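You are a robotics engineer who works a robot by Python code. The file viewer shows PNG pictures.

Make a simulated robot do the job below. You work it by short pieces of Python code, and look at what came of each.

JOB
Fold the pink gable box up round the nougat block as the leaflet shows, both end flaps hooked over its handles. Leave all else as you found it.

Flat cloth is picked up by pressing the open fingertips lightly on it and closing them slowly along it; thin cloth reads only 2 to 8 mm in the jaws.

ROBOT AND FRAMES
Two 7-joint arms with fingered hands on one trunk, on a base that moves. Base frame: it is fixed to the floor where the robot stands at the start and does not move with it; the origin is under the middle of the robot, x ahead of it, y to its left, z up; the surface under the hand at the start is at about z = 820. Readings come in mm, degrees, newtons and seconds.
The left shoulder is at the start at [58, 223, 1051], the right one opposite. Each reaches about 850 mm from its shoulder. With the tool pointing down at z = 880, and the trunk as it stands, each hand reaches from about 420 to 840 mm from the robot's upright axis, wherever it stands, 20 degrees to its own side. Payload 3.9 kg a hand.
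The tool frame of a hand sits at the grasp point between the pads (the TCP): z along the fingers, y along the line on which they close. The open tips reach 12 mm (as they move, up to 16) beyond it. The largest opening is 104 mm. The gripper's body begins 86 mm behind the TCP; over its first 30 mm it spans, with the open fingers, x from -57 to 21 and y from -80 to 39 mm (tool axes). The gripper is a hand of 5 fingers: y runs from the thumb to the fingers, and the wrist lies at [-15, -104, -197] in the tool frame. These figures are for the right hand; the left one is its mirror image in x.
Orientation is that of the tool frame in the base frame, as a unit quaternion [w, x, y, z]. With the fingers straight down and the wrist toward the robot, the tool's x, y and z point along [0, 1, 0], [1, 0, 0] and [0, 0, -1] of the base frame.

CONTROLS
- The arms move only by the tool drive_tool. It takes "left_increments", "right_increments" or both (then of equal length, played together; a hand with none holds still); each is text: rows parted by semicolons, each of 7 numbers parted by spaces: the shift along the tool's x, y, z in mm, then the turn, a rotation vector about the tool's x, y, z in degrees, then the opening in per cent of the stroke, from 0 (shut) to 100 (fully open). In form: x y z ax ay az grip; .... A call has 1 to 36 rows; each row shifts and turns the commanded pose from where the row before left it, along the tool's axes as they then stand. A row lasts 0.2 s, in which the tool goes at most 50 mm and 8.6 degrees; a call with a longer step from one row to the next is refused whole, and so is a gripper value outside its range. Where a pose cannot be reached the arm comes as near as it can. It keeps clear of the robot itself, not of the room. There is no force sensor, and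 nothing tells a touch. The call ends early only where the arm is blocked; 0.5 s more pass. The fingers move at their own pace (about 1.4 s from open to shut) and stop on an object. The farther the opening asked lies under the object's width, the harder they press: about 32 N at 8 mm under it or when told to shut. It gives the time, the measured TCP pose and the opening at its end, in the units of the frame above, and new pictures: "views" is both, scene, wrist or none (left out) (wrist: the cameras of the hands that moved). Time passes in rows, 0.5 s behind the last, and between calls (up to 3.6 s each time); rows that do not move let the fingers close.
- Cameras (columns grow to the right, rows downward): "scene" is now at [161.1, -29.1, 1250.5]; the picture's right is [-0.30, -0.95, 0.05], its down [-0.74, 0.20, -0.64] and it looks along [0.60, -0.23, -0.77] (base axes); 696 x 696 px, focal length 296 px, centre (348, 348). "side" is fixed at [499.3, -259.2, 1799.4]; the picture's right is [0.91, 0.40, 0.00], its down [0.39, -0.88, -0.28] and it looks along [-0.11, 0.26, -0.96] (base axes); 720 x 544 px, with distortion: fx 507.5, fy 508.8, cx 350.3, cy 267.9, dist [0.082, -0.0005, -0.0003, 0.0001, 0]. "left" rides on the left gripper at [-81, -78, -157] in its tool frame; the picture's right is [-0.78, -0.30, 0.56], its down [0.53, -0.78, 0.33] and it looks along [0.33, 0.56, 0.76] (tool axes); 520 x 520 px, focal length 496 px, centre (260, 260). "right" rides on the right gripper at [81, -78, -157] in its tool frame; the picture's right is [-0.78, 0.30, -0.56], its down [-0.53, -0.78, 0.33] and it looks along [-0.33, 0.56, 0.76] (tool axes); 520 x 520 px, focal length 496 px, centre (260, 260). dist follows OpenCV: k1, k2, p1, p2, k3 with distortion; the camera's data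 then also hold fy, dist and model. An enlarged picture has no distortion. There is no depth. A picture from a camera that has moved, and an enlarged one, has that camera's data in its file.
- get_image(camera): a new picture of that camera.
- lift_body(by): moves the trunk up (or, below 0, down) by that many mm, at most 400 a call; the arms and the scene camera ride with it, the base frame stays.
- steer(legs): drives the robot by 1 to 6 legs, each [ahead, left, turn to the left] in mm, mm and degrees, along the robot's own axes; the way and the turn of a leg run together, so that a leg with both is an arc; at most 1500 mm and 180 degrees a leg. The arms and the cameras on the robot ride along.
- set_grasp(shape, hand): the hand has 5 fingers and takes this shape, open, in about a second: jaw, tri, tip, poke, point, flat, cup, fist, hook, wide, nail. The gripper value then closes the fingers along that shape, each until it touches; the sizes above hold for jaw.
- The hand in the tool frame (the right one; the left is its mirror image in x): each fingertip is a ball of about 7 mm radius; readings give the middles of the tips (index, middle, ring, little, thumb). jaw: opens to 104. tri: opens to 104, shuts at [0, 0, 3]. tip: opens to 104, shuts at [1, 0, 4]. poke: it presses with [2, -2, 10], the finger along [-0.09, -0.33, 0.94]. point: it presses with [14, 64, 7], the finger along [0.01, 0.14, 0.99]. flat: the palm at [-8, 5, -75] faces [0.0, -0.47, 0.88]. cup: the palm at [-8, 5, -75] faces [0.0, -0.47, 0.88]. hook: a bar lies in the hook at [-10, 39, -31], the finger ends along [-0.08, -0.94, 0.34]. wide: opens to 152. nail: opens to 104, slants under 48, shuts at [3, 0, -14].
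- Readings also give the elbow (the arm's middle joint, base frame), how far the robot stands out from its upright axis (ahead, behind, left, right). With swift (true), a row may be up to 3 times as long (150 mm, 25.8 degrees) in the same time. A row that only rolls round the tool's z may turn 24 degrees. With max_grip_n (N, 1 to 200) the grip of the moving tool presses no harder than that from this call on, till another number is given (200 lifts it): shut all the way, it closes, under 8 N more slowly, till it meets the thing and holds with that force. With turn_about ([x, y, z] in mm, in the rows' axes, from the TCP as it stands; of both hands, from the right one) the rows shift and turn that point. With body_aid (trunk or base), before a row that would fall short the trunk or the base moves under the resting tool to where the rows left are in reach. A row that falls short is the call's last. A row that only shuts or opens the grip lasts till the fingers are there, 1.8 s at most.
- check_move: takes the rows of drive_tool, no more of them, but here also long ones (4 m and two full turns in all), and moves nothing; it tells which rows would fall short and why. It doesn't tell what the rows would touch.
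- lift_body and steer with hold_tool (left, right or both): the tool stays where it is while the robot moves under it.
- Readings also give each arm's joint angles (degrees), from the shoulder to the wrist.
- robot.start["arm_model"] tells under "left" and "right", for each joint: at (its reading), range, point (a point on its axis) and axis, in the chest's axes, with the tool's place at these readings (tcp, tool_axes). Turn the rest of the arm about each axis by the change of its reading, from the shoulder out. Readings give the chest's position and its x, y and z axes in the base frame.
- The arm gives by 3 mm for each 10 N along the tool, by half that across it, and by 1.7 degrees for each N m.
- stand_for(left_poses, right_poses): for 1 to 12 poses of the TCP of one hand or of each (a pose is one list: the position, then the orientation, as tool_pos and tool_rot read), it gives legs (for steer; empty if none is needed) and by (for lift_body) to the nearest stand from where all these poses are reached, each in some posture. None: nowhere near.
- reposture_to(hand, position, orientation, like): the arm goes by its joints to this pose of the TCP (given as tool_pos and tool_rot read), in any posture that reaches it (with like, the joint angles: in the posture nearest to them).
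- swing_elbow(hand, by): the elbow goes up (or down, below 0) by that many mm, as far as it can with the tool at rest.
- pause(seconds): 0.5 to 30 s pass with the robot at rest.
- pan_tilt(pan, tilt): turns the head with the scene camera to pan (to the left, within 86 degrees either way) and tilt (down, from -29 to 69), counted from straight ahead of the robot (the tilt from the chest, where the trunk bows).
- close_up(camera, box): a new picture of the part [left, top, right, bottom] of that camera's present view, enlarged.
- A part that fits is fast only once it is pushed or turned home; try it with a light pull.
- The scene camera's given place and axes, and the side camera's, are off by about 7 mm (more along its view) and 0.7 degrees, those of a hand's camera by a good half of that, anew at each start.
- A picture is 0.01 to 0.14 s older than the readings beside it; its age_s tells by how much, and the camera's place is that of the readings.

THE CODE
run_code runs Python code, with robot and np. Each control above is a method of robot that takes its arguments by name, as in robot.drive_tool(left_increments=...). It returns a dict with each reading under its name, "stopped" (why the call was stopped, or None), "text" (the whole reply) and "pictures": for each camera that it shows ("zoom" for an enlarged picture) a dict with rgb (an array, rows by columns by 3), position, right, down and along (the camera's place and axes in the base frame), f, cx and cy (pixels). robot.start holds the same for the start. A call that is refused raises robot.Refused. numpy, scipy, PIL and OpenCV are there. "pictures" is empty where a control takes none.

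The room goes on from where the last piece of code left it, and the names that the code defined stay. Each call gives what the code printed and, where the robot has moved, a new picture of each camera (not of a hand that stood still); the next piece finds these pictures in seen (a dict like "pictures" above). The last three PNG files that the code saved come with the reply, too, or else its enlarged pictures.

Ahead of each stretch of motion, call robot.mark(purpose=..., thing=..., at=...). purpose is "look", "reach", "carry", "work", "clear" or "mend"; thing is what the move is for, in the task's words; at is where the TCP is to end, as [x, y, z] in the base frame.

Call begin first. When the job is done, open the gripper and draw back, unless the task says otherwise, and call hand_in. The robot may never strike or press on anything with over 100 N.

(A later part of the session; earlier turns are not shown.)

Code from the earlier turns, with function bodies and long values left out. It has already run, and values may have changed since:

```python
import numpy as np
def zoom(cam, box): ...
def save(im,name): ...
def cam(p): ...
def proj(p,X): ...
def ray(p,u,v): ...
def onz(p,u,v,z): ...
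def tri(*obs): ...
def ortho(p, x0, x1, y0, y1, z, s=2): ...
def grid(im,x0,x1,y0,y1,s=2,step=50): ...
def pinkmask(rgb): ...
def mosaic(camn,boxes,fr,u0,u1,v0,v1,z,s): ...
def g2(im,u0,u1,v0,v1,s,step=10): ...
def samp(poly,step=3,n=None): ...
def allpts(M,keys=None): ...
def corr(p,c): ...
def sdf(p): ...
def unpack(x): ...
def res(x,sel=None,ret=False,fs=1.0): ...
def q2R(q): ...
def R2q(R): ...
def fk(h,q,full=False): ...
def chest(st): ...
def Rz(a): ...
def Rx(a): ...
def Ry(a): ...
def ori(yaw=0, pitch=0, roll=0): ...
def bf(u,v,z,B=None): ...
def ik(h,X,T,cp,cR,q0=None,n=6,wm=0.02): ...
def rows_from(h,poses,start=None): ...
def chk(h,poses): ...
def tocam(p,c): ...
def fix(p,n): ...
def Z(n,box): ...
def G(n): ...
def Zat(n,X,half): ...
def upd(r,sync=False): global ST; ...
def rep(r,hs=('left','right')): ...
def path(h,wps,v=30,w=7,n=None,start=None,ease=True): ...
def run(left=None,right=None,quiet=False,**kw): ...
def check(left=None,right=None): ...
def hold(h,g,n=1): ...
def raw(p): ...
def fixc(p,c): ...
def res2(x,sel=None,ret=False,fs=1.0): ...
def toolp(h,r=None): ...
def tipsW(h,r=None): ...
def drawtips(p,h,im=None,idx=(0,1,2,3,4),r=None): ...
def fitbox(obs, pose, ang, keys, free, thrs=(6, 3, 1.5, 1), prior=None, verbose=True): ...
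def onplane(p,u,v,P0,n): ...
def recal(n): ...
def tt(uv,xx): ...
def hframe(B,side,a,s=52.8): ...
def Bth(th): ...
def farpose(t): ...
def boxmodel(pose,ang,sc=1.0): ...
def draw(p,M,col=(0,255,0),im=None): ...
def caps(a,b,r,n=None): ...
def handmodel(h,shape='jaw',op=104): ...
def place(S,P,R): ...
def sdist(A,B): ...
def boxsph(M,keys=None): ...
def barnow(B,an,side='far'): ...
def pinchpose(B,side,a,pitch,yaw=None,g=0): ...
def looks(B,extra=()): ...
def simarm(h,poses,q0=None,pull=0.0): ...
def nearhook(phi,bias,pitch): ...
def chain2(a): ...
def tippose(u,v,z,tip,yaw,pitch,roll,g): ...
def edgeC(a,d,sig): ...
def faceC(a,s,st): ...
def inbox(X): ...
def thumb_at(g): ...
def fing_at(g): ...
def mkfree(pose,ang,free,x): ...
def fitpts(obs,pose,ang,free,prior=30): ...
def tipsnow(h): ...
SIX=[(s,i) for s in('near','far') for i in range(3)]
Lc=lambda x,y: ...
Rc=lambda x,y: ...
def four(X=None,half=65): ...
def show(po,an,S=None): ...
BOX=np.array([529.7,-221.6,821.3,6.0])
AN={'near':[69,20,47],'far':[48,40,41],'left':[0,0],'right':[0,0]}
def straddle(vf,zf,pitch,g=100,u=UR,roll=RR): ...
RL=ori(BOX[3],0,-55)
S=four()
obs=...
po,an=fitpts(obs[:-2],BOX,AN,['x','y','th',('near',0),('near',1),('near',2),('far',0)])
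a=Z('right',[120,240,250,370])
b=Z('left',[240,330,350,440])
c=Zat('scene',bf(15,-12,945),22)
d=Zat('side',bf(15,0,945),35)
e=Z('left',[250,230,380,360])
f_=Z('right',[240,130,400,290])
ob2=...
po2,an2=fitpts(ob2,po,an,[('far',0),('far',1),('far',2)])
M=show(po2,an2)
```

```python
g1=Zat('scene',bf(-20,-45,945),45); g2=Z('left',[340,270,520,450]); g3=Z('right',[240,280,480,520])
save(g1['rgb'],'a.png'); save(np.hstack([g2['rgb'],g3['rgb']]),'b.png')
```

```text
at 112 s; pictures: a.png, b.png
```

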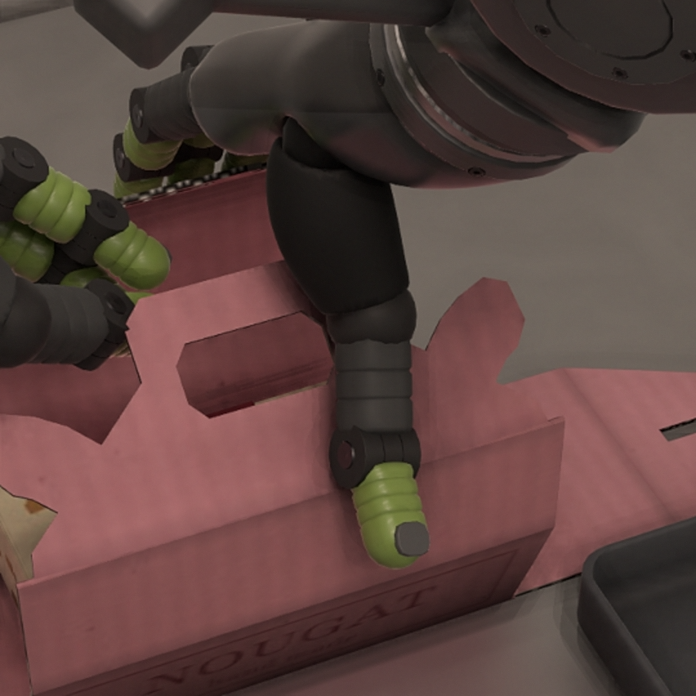

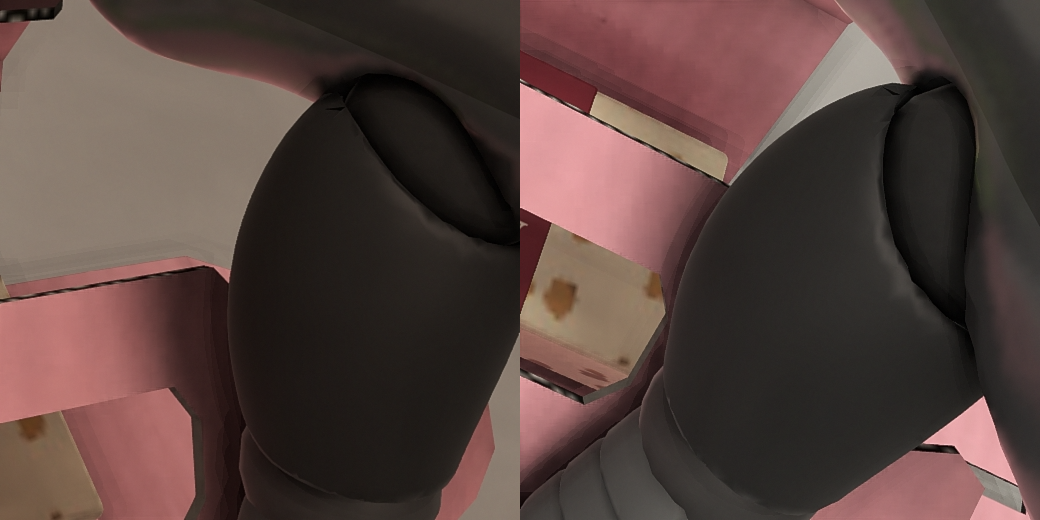

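```python
P,R=toolp('right')
for nm,o,wpx in (('thenar',((g1,335,205),(g2,378,270),(g3,300,290)),135),('MCP',((g1,371,316),(g2,343,465),(g3,205,445)),88),('CMC',((g1,325,150),(g2,430,160),(g3,420,200)),100)):
    X,er=tri(*o); print(nm,inbox(X).round(1),er,'tool',(R.T@(X-P)).round(1),'width',wpx*((X-g1['position'])@g1['along'])/g1['f'])
X=onplane(g1,347,455,P+R@np.array([8,0,0]),R[:,0]); print('IP',inbox(X).round(1),(R.T@(X-P)).round(1))
```

```text
thenar [-21.7 -25.4 972.1] [2.5, 1.4, 3.4] tool [  5.8 -34.3 -80.3] width 33.13484539575826
MCP [-27.2 -38.9 946.9] [0.8, 1.4, 1.8] tool [ -4.8 -46.1 -55.9] width 22.015050515618015
CMC [-23.2 -17.9 984.5] [1.1, 0.9, 1.9] tool [  6.8 -27.8 -93.3] width 24.384953387956273
IP [-10.3 -65.3 928.7] [  8.  -70.8 -32.7]
at 112 s; pictures: none, as the robot has not moved
```

```python
BOX=np.array([530.1,-221.3,821.3,6.1])
robot.mark(purpose='work',thing='roofs and handles of the pink gable box',at=bf(-12,1,900).round().tolist())
Rr=ori(BOX[3],-4,12)
pr=[(bf(-12,v,z),Rr,g) for v,z,g in((3,891,94),(2.5,893,88),(2,896,83),(1.5,899,79),(1.5,900,79))]
pl=path('left',[(bf(21,5,945),RL,2)],n=5)
r=run(left=pl,right=pr)
print([inbox(t).round(1) for t in tipsnow('right')]); print([inbox(t).round(1) for t in tipsnow('left')])
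S=four(bf(0,0,905),60)
```

```text
t 114.5 stopped None
left [ 533.3 -197.9  939.6] err [ 0.5  2.  -5.4] [ 0.2  0.5 -0. ] open 1.9 tri q [64.8, 18.2, -65.5, 96.5, 31.5, -50.5, 101.2]
   tips [[-8.8, 7.4, 3.6], [9.0, 8.2, 4.3], [25.1, -6.1, -54.9], [36.7, -7.8, -61.7], [0.1, -8.6, 3.3]]
right [ 533.2 -231.3  901.1] err [0.3 1.8 1.1] [-0.   0.  -0.2] open 140.4 wide q [75.3, 43.2, -67.3, 98.6, 60.6, -70.0, 50.5]
   tips [[6.6, 74.6, -9.2], [-10.2, 75.9, -8.1], [-27.8, 78.1, -12.4], [-43.6, 69.2, -28.2], [-0.1, -72.9, -5.6]]
[array([ -4.9,  76.8, 906. ]), array([-21.1,  78.1, 901. ]), array([-37.5,  80.4, 901. ]), array([-56.7,  72.3, 914. ]), array([-12.4, -69.8, 911. ])]
[array([ 14.1,  12.5, 944. ]), array([ 24.1,  12.5, 930. ]), array([ 82. ,  -2.4, 951. ]), array([ 94.2,  -3.1, 945. ]), array([ 19.8,  -4. , 938. ])]
at 115 s; pictures: scene, right, left, side, a.png, b.png, c.png
```

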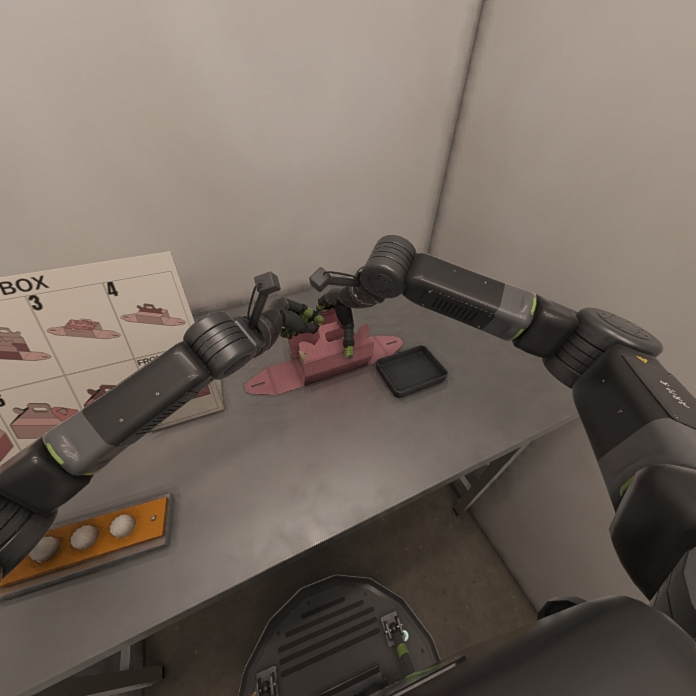

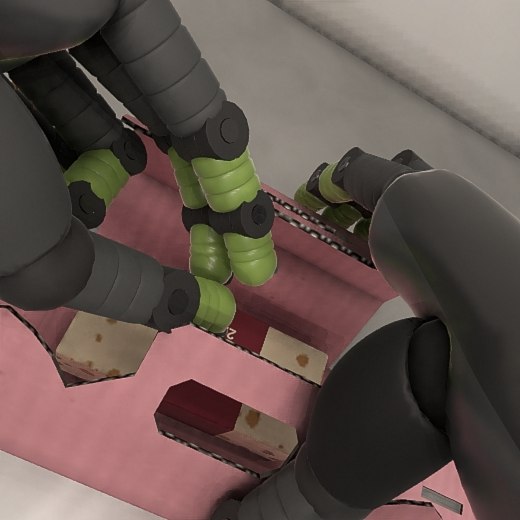

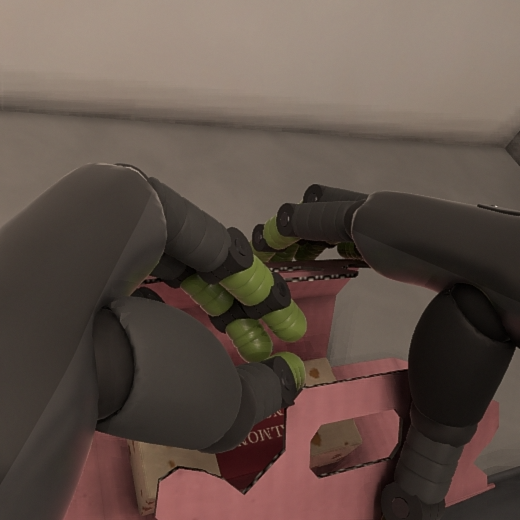

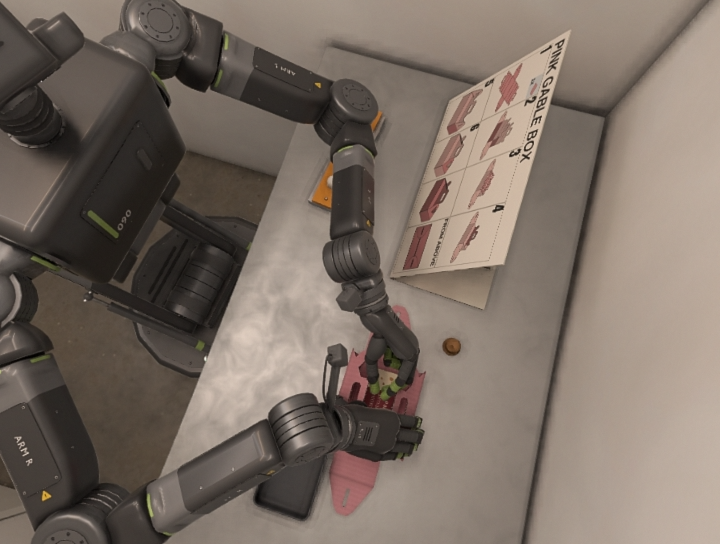

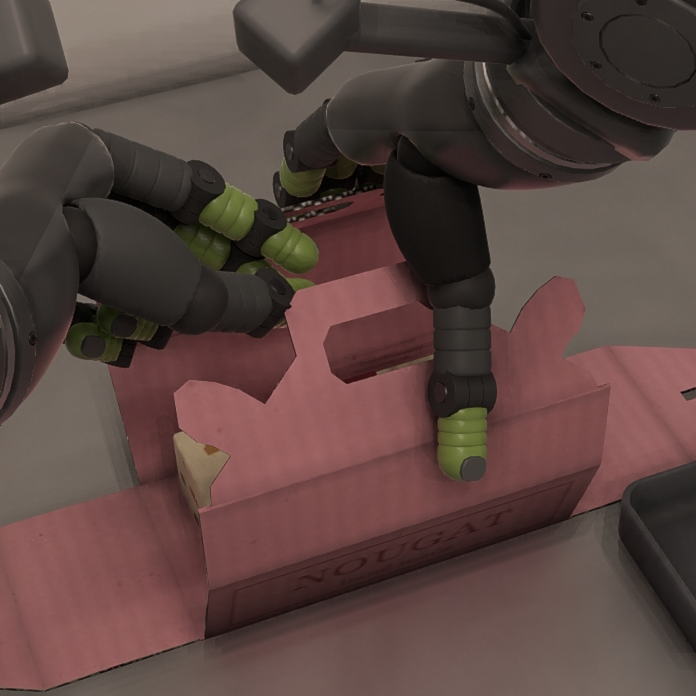

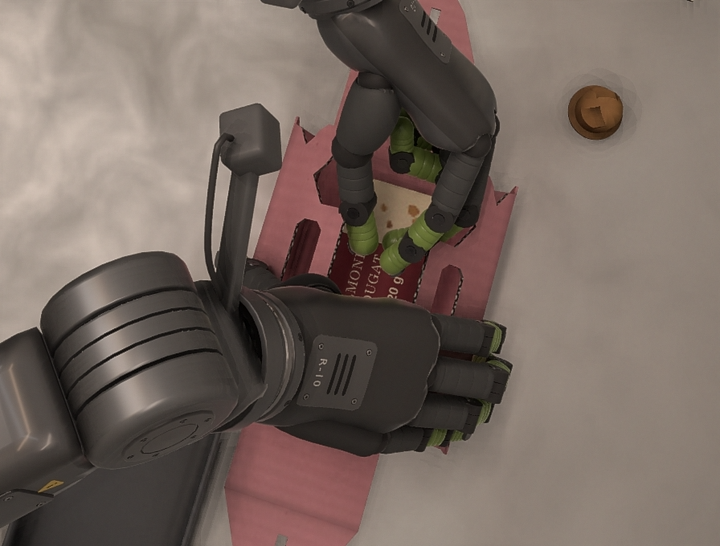

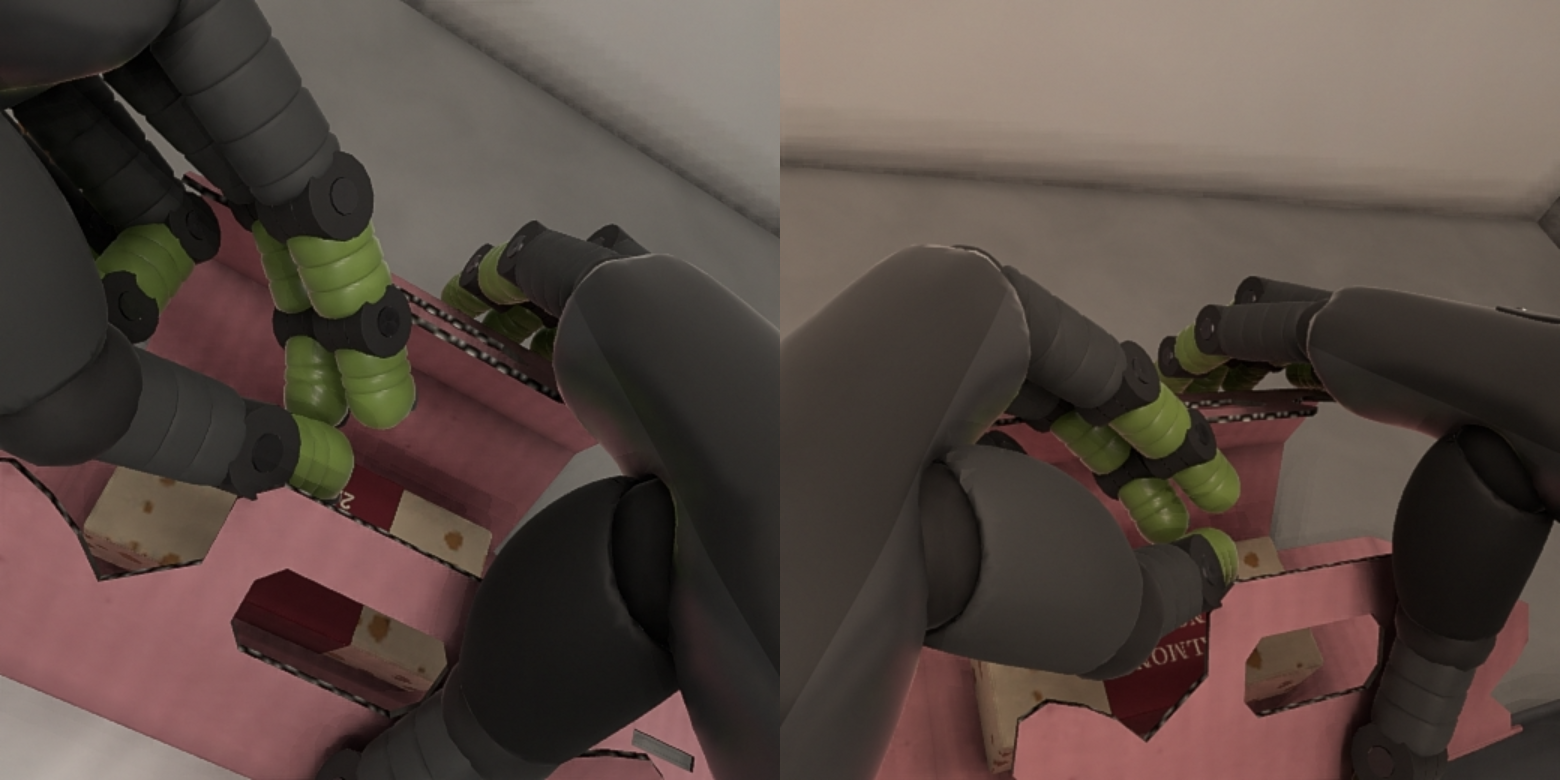

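```python
obs=[(S[0],'near_w1',0,(206,638)),(S[0],'near_w1',1,(209,589)),(S[0],'near_r1',1,(198,511)),(S[0],'near_w2',0,(571,517)),(S[0],'near_w2',1,(600,464)),(S[0],'near_r2',1,(610,384)),
(S[0],'near_h',10,(266,403)),(S[0],'far_w1',0,(138,484)),(S[0],'near_h',6,(174,391)),(S[0],'near_h',20,(556,276)),(S[0],'near_h',11,(297,358)),
(S[2],'near_h',10,Rc(98,579)),(S[2],'near_h',11,Rc(203,561)),(S[3],'near_h',10,Lc(1146,741)),(S[1],'far_r1',1,(519,187)),(S[1],'near_r1',1,(297,117)),(S[3],'far_h',14,Lc(1313,410)),(S[1],'far_hole',1,(457,270)),(S[1],'far_hole',0,(463,283)),(S[0],'far_w1',1,(108,366))]
po,an=fitpts(obs,BOX,{'near':[69,22,54],'far':[54,38,48],'left':[0,0],'right':[0,0]},['x','y','th']+SIX)
M=show(po,an)
a=Z('right',[120,250,250,380]); b=Z('left',[240,330,350,440]); c=Zat('scene',bf(15,-12,950),22); d=Zat('side',bf(15,0,945),35)
save(np.hstack([draw(a,M),draw(b,M)]),'a.png'); save(c['rgb'],'b.png'); save(draw(d,M),'c.png')
print([inbox(t).round(1) for t in tipsnow('right')])
```

```text
resid [1.  0.3 0.6 0.7 1.2 0.6 0.5 0.7 0.6 0.3 1.  1.9 1.4 0.9 0.7 1.4 1.4 1.8
 2.3 1.9]
[ 530.2 -221.5  821.3    6. ] {'near': array([68., 22., 45.]), 'far': array([74., -5., 67.]), 'left': array([0., 0.]), 'right': array([0., 0.])}
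near shoulder [ 74.9 -61.6 872.7] base [ 74.9 -61.4 913.2] hole [ 15.5 -43.4 931.1] [ 15.5 -28.9 945.3] top [ 23.4 -18.9 955.2] ear [ 66.1 -32.  942.2]
far shoulder [ 74.7  56.9 874.5] base [ 74.6  71.3 912.4] hole [ 15.4  52.7 929.8] [ 15.4  37.9 943.7] top [ 23.3  27.6 953.4] ear [ 66.   41.2 940.6]
[array([ -4.9,  76.8, 906. ]), array([-21.1,  78.1, 901. ]), array([-37.5,  80.4, 901. ]), array([-56.7,  72.3, 914. ]), array([-12.4, -69.8, 911. ])]
at 115 s; pictures: scene, side, a.png, b.png, c.png
```

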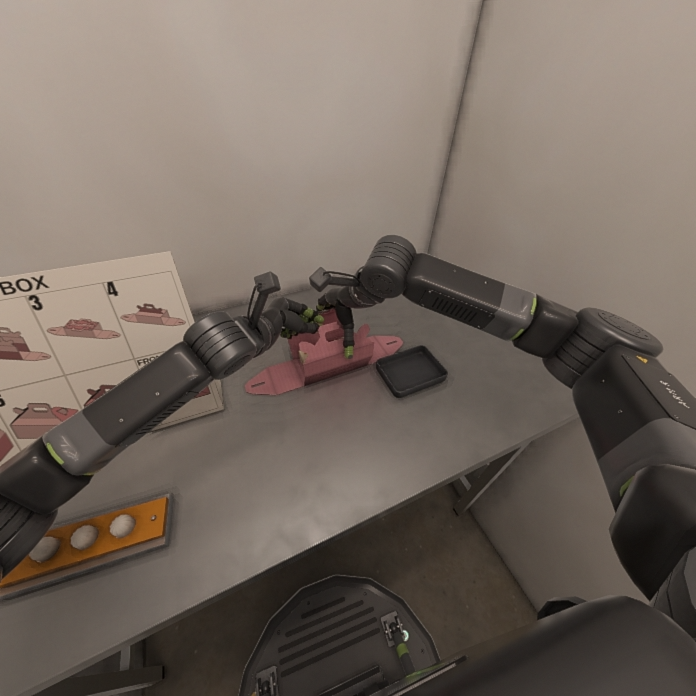

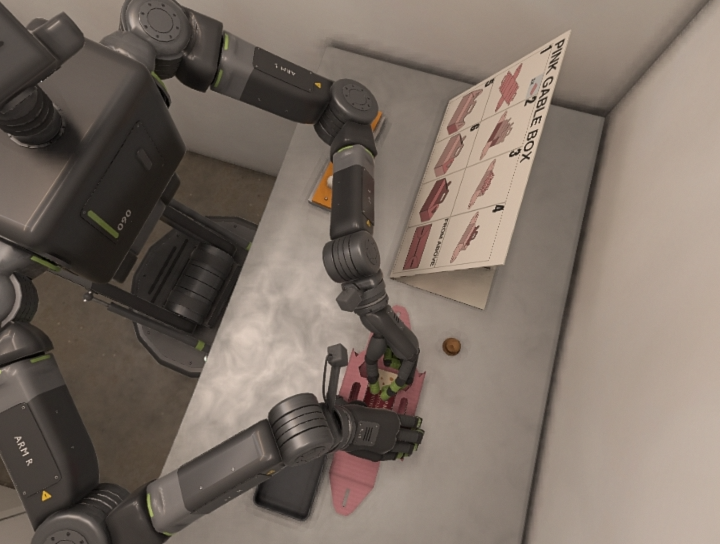

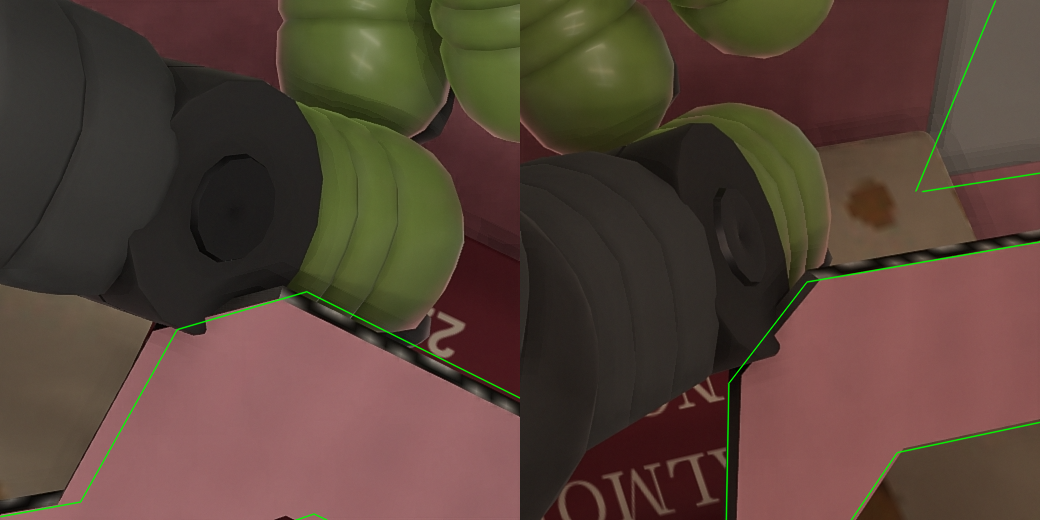

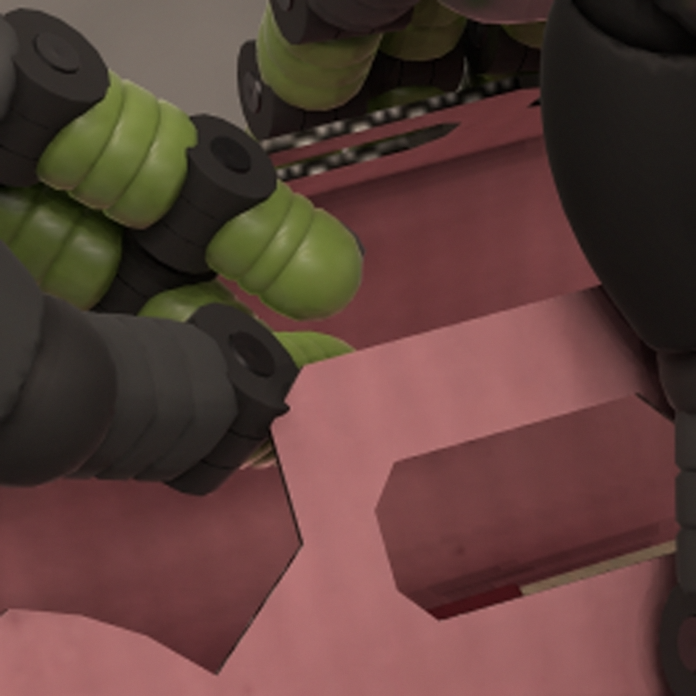

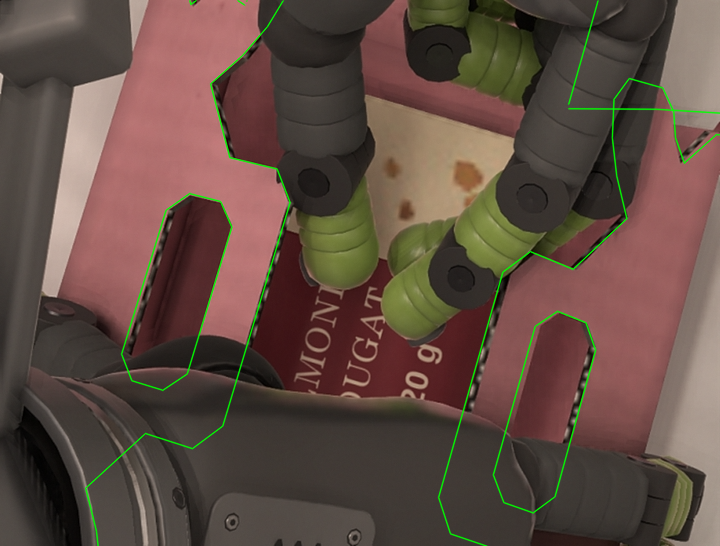

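```python
pr=[(bf(-12,v,z),Rr,g) for v,z,g in((1,900,72),(0.5,900.5,66),(0,901.5,60),(0,902.5,56),(0,903.5,56),(0,904,56))]
pl=path('left',[(bf(21,2,945),RL,2)],n=6)
r=run(left=pl,right=pr)
print([inbox(t).round(1) for t in tipsnow('right')]); print([inbox(t).round(1) for t in tipsnow('left')])
S=four(bf(0,0,905),60)
```

```text
t 116.3 stopped None
left [ 528.3 -198.1  938.9] err [-1.6  2.1 -6.1] [ 0.2  0.5 -0. ] open 2.6 tri q [64.6, 18.4, -65.4, 97.2, 31.2, -50.9, 101.5]
   tips [[-8.7, 9.8, 5.0], [9.0, 9.6, 4.2], [25.1, -6.1, -54.9], [36.7, -7.8, -61.7], [0.1, -8.6, 3.3]]
right [ 532.2 -232.1  906. ] err [0.8 1.1 2. ] [-0.1 -0.2 -0.2] open 120.5 wide q [76.9, 43.8, -68.5, 99.1, 61.5, -69.7, 51.1]
   tips [[5.3, 62.1, -1.1], [-10.7, 62.8, -1.2], [-27.0, 72.1, -7.5], [-42.6, 63.3, -24.3], [0.4, -51.8, 1.5]]
[array([ -4.2,  60.8, 902. ]), array([-19.5,  63.2, 899. ]), array([-36.6,  72.4, 902. ]), array([-56. ,  65.3, 915. ]), array([-10.4, -50.5, 906. ])]
[array([ 13.2,  11.4, 944. ]), array([ 24.3,  10.5, 930. ]), array([ 81.3,  -5.5, 951. ]), array([ 94.5,  -6.1, 945. ]), array([ 20.2,  -7. , 938. ])]
at 117 s; pictures: scene, right, side, a.png, b.png, c.png
```

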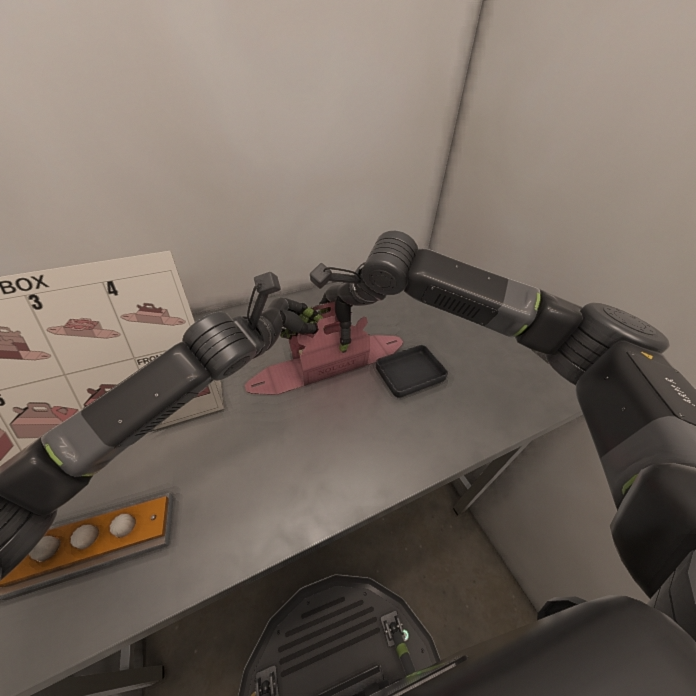

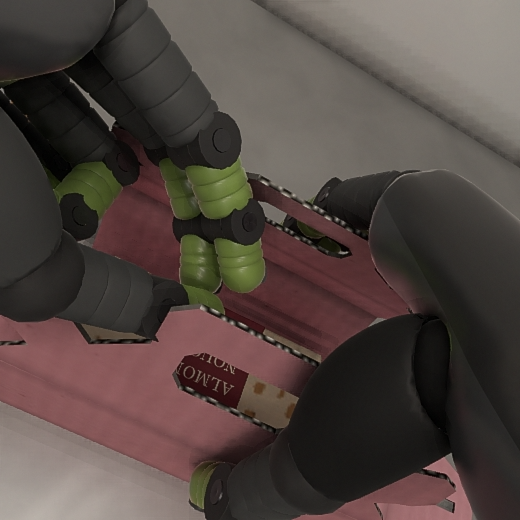

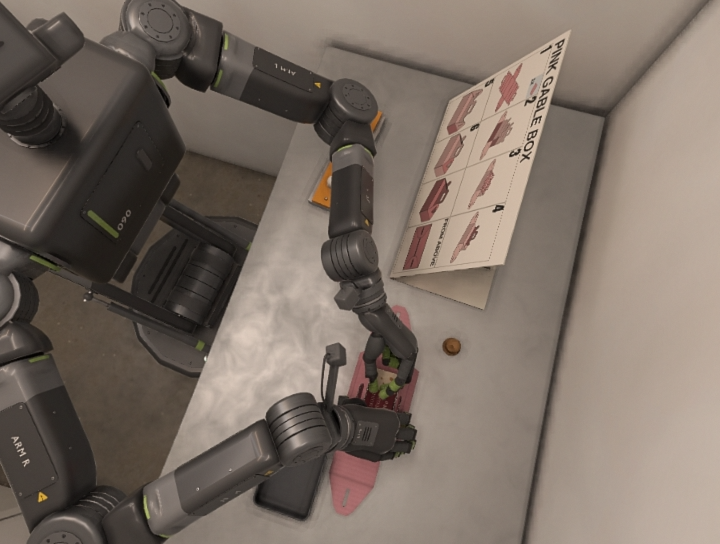

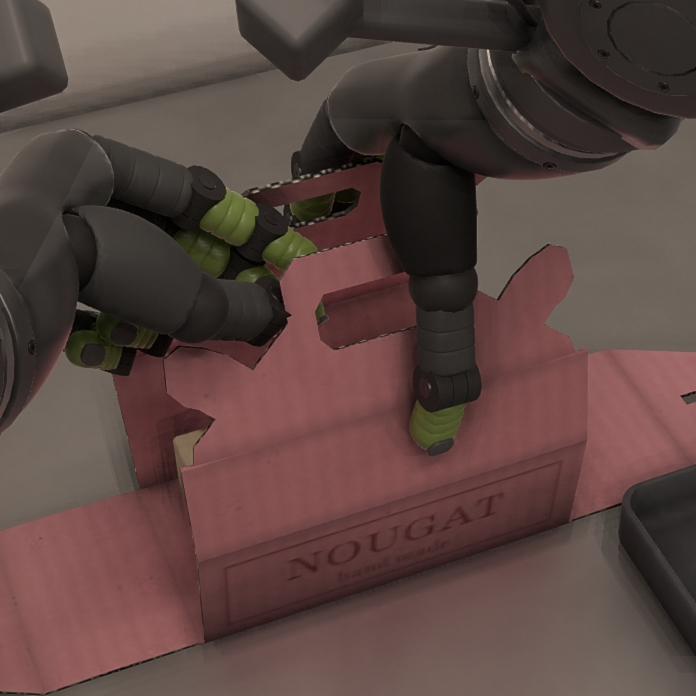

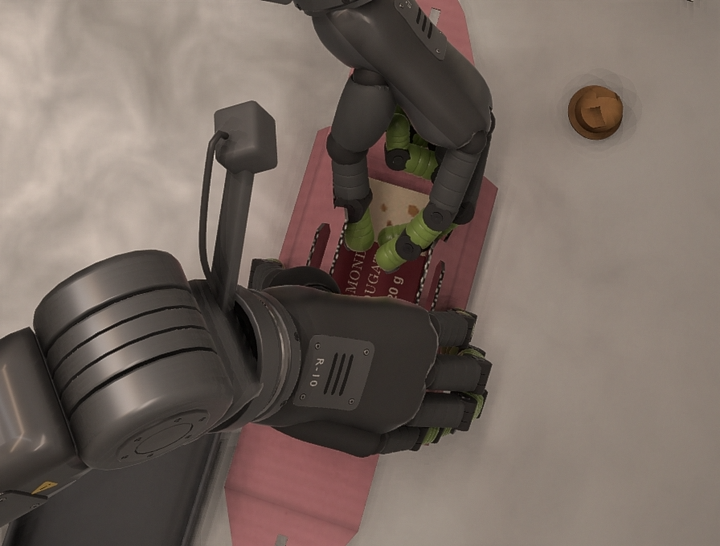

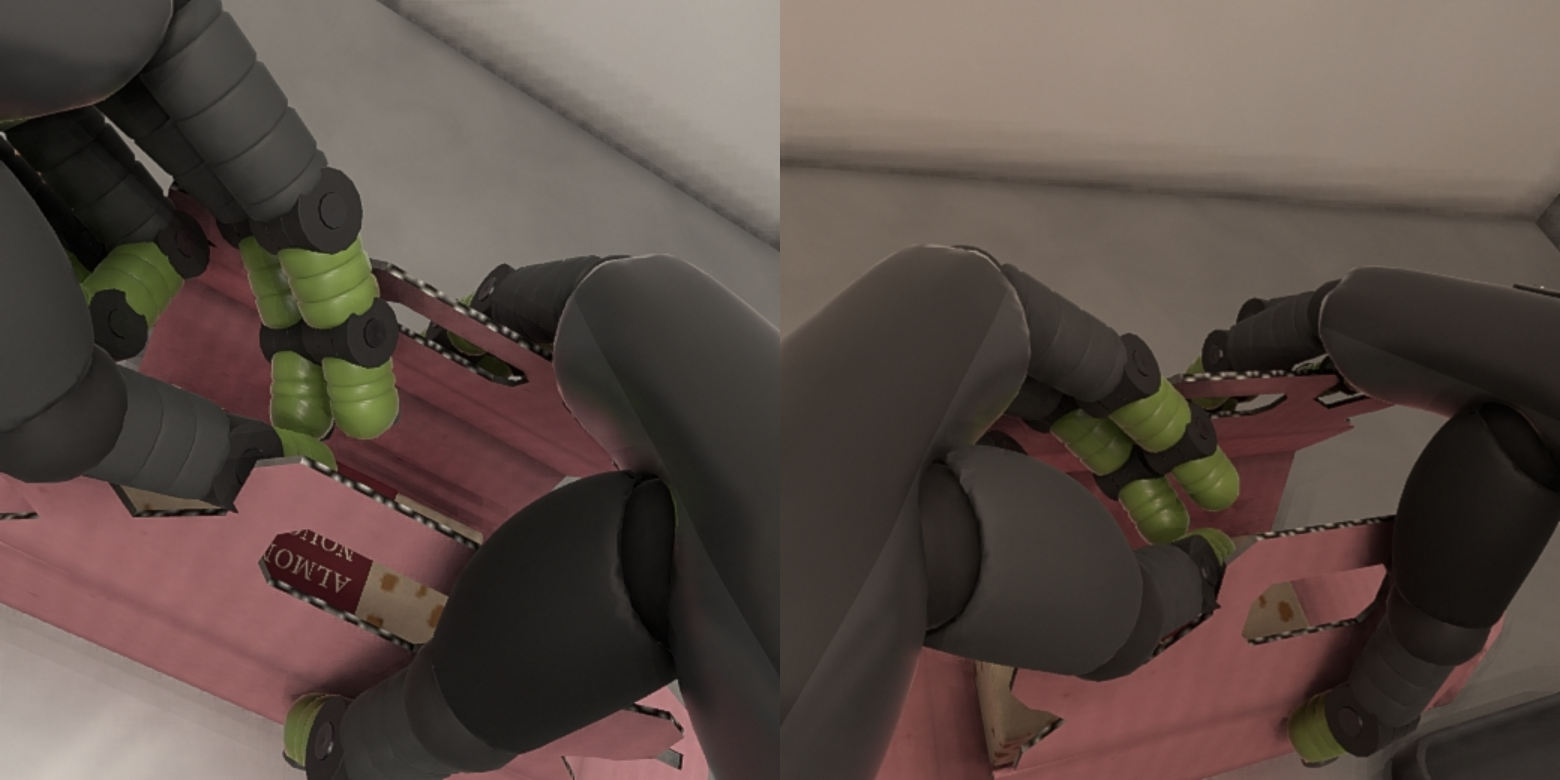

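```python
obs=[(S[0],'near_w1',0,(204,642)),(S[0],'near_w1',1,(197,560)),(S[0],'near_r1',1,(180,467)),(S[0],'near_w2',0,(571,521)),(S[0],'near_w2',1,(586,441)),(S[0],'near_r2',1,(588,349)),
(S[0],'near_h',10,(254,368)),(S[0],'far_w1',0,(139,487)),(S[0],'near_h',13,(296,258)),(S[0],'near_h',20,(551,243)),
(S[2],'near_h',10,Rc(135,516)),(S[2],'near_h',13,Rc(305,458)),(S[2],'far_h',13,Rc(392,263)),(S[3],'far_r2',1,Lc(1352,427)),(S[3],'far_w2',1,Lc(1295,452)),(S[3],'far_h',14,Lc(1335,373)),(S[1],'far_w1',1,(498,188)),(S[1],'near_w1',1,(317,131)),(S[3],'near_h',13,Lc(1253,535))]
po,an=fitpts(obs,BOX,{'near':[85,22,10],'far':[65,40,10],'left':[0,0],'right':[0,0]},['x','y','th']+SIX)
M=show(po,an,S)
```

```text
resid [0.5 0.7 0.8 0.9 1.3 0.3 0.8 0.8 1.6 0.3 1.1 0.7 0.6 1.2 1.7 0.6 0.2 1.5
 1.1]
[ 529.7 -221.3  821.3    5.9] {'near': array([82., 15., 18.]), 'far': array([66., 47., -4.]), 'left': array([0., 0.]), 'right': array([0., 0.])}
near shoulder [ 75.2 -49.  876.2] base [ 75.2 -43.5 916.3] hole [ 15.8 -32.8 939.3] [ 15.8 -24.1 957.6] top [ 23.7 -18.1 970.4] ear [ 66.4 -25.9 953.6]
far shoulder [ 74.8  64.  871.8] base [ 74.9  48.4 909.1] hole [ 15.6  40.2 933.2] [ 15.6  33.8 952.5] top [ 23.5  29.4 965.9] ear [ 66.2  35.4 948.2]
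at 117 s; pictures: a.png, b.png, c.png
```

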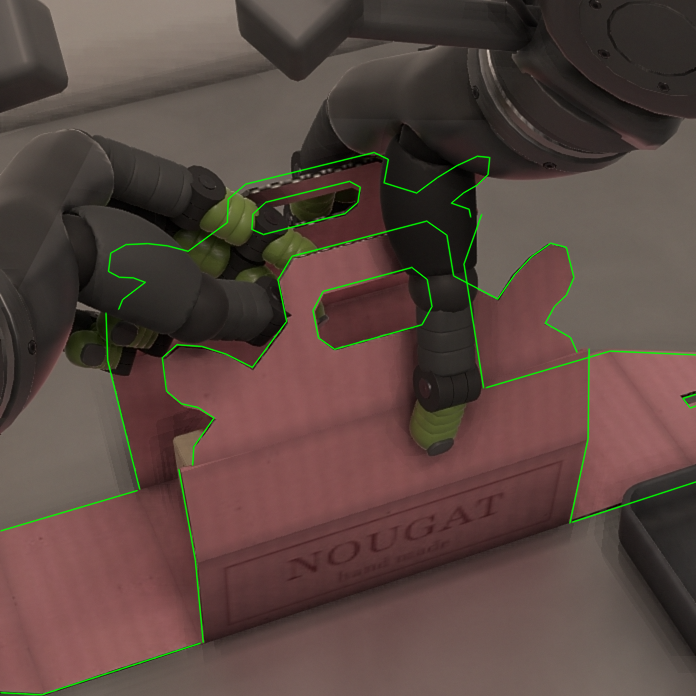

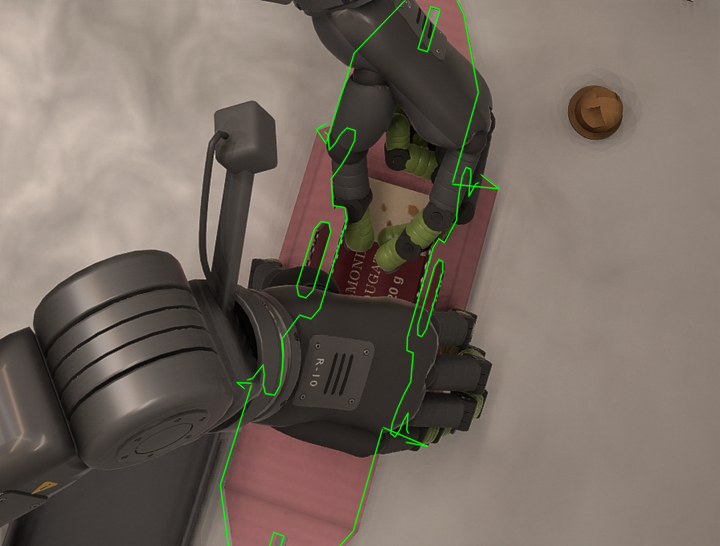

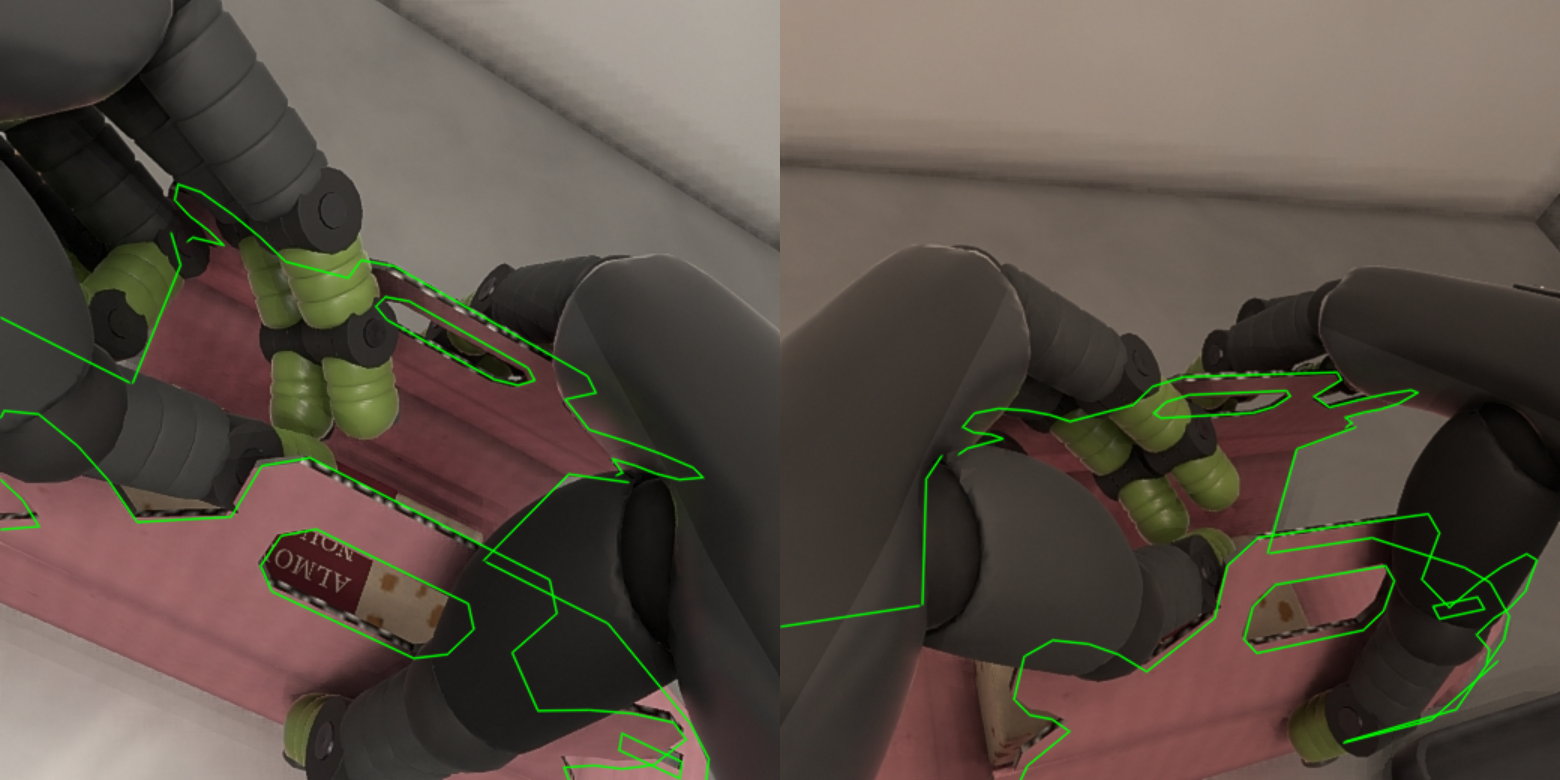

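```python
pr=[(bf(-12,v,z),Rr,g) for v,z,g in((0,904,50),(-0.5,904,44),(-1,903.5,38),(-1.5,903,33),(-2,902,33),(-2.5,901,33),(-2.5,900.5,33))]
pl=path('left',[(bf(25,1,944),RL,2)],n=7)
r=run(left=pl,right=pr)
print([inbox(t).round(1) for t in tipsnow('right')]); print([inbox(t).round(1) for t in tipsnow('left')])
S=four(bf(0,0,905),60)
```

```text
t 119.7 stopped None
left [ 527.4 -194.5  939.4] err [-1.   1.8 -4.6] [0.3 0.7 0.2] open 3.2 tri q [64.2, 19.0, -65.3, 98.0, 31.1, -51.1, 101.6]
   tips [[-7.8, 4.3, 2.6], [8.3, 3.7, 2.4], [24.9, -7.3, -59.2], [36.3, -7.9, -64.6], [-1.3, -3.0, 2.0]]
right [ 531.6 -231.9  905.5] err [2.7 1.6 5. ] [ 0.  -0.6 -0.1] open 82.2 wide q [76.6, 44.0, -68.5, 99.6, 60.9, -69.4, 51.4]
   tips [[5.6, 48.5, 4.4], [-10.7, 49.9, 2.8], [-26.3, 73.3, -8.8], [-43.4, 48.8, -14.3], [-1.3, -45.8, 3.5]]
[array([ -2.6,  45.9, 895. ]), array([-19.8,  47.1, 893. ]), array([-37.5,  71.3, 899. ]), array([-52.9,  46.5, 903. ]), array([-10.7, -47.5, 901. ])]
[array([ 19.8,   6. , 944. ]), array([ 30.1,   3.1, 930. ]), array([ 89.5,  -6.6, 953. ]), array([100.7,  -7.4, 948. ]), array([ 24.7,  -2.5, 939. ])]
at 120 s; pictures: scene, right, left, side, a.png, b.png, c.png
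```

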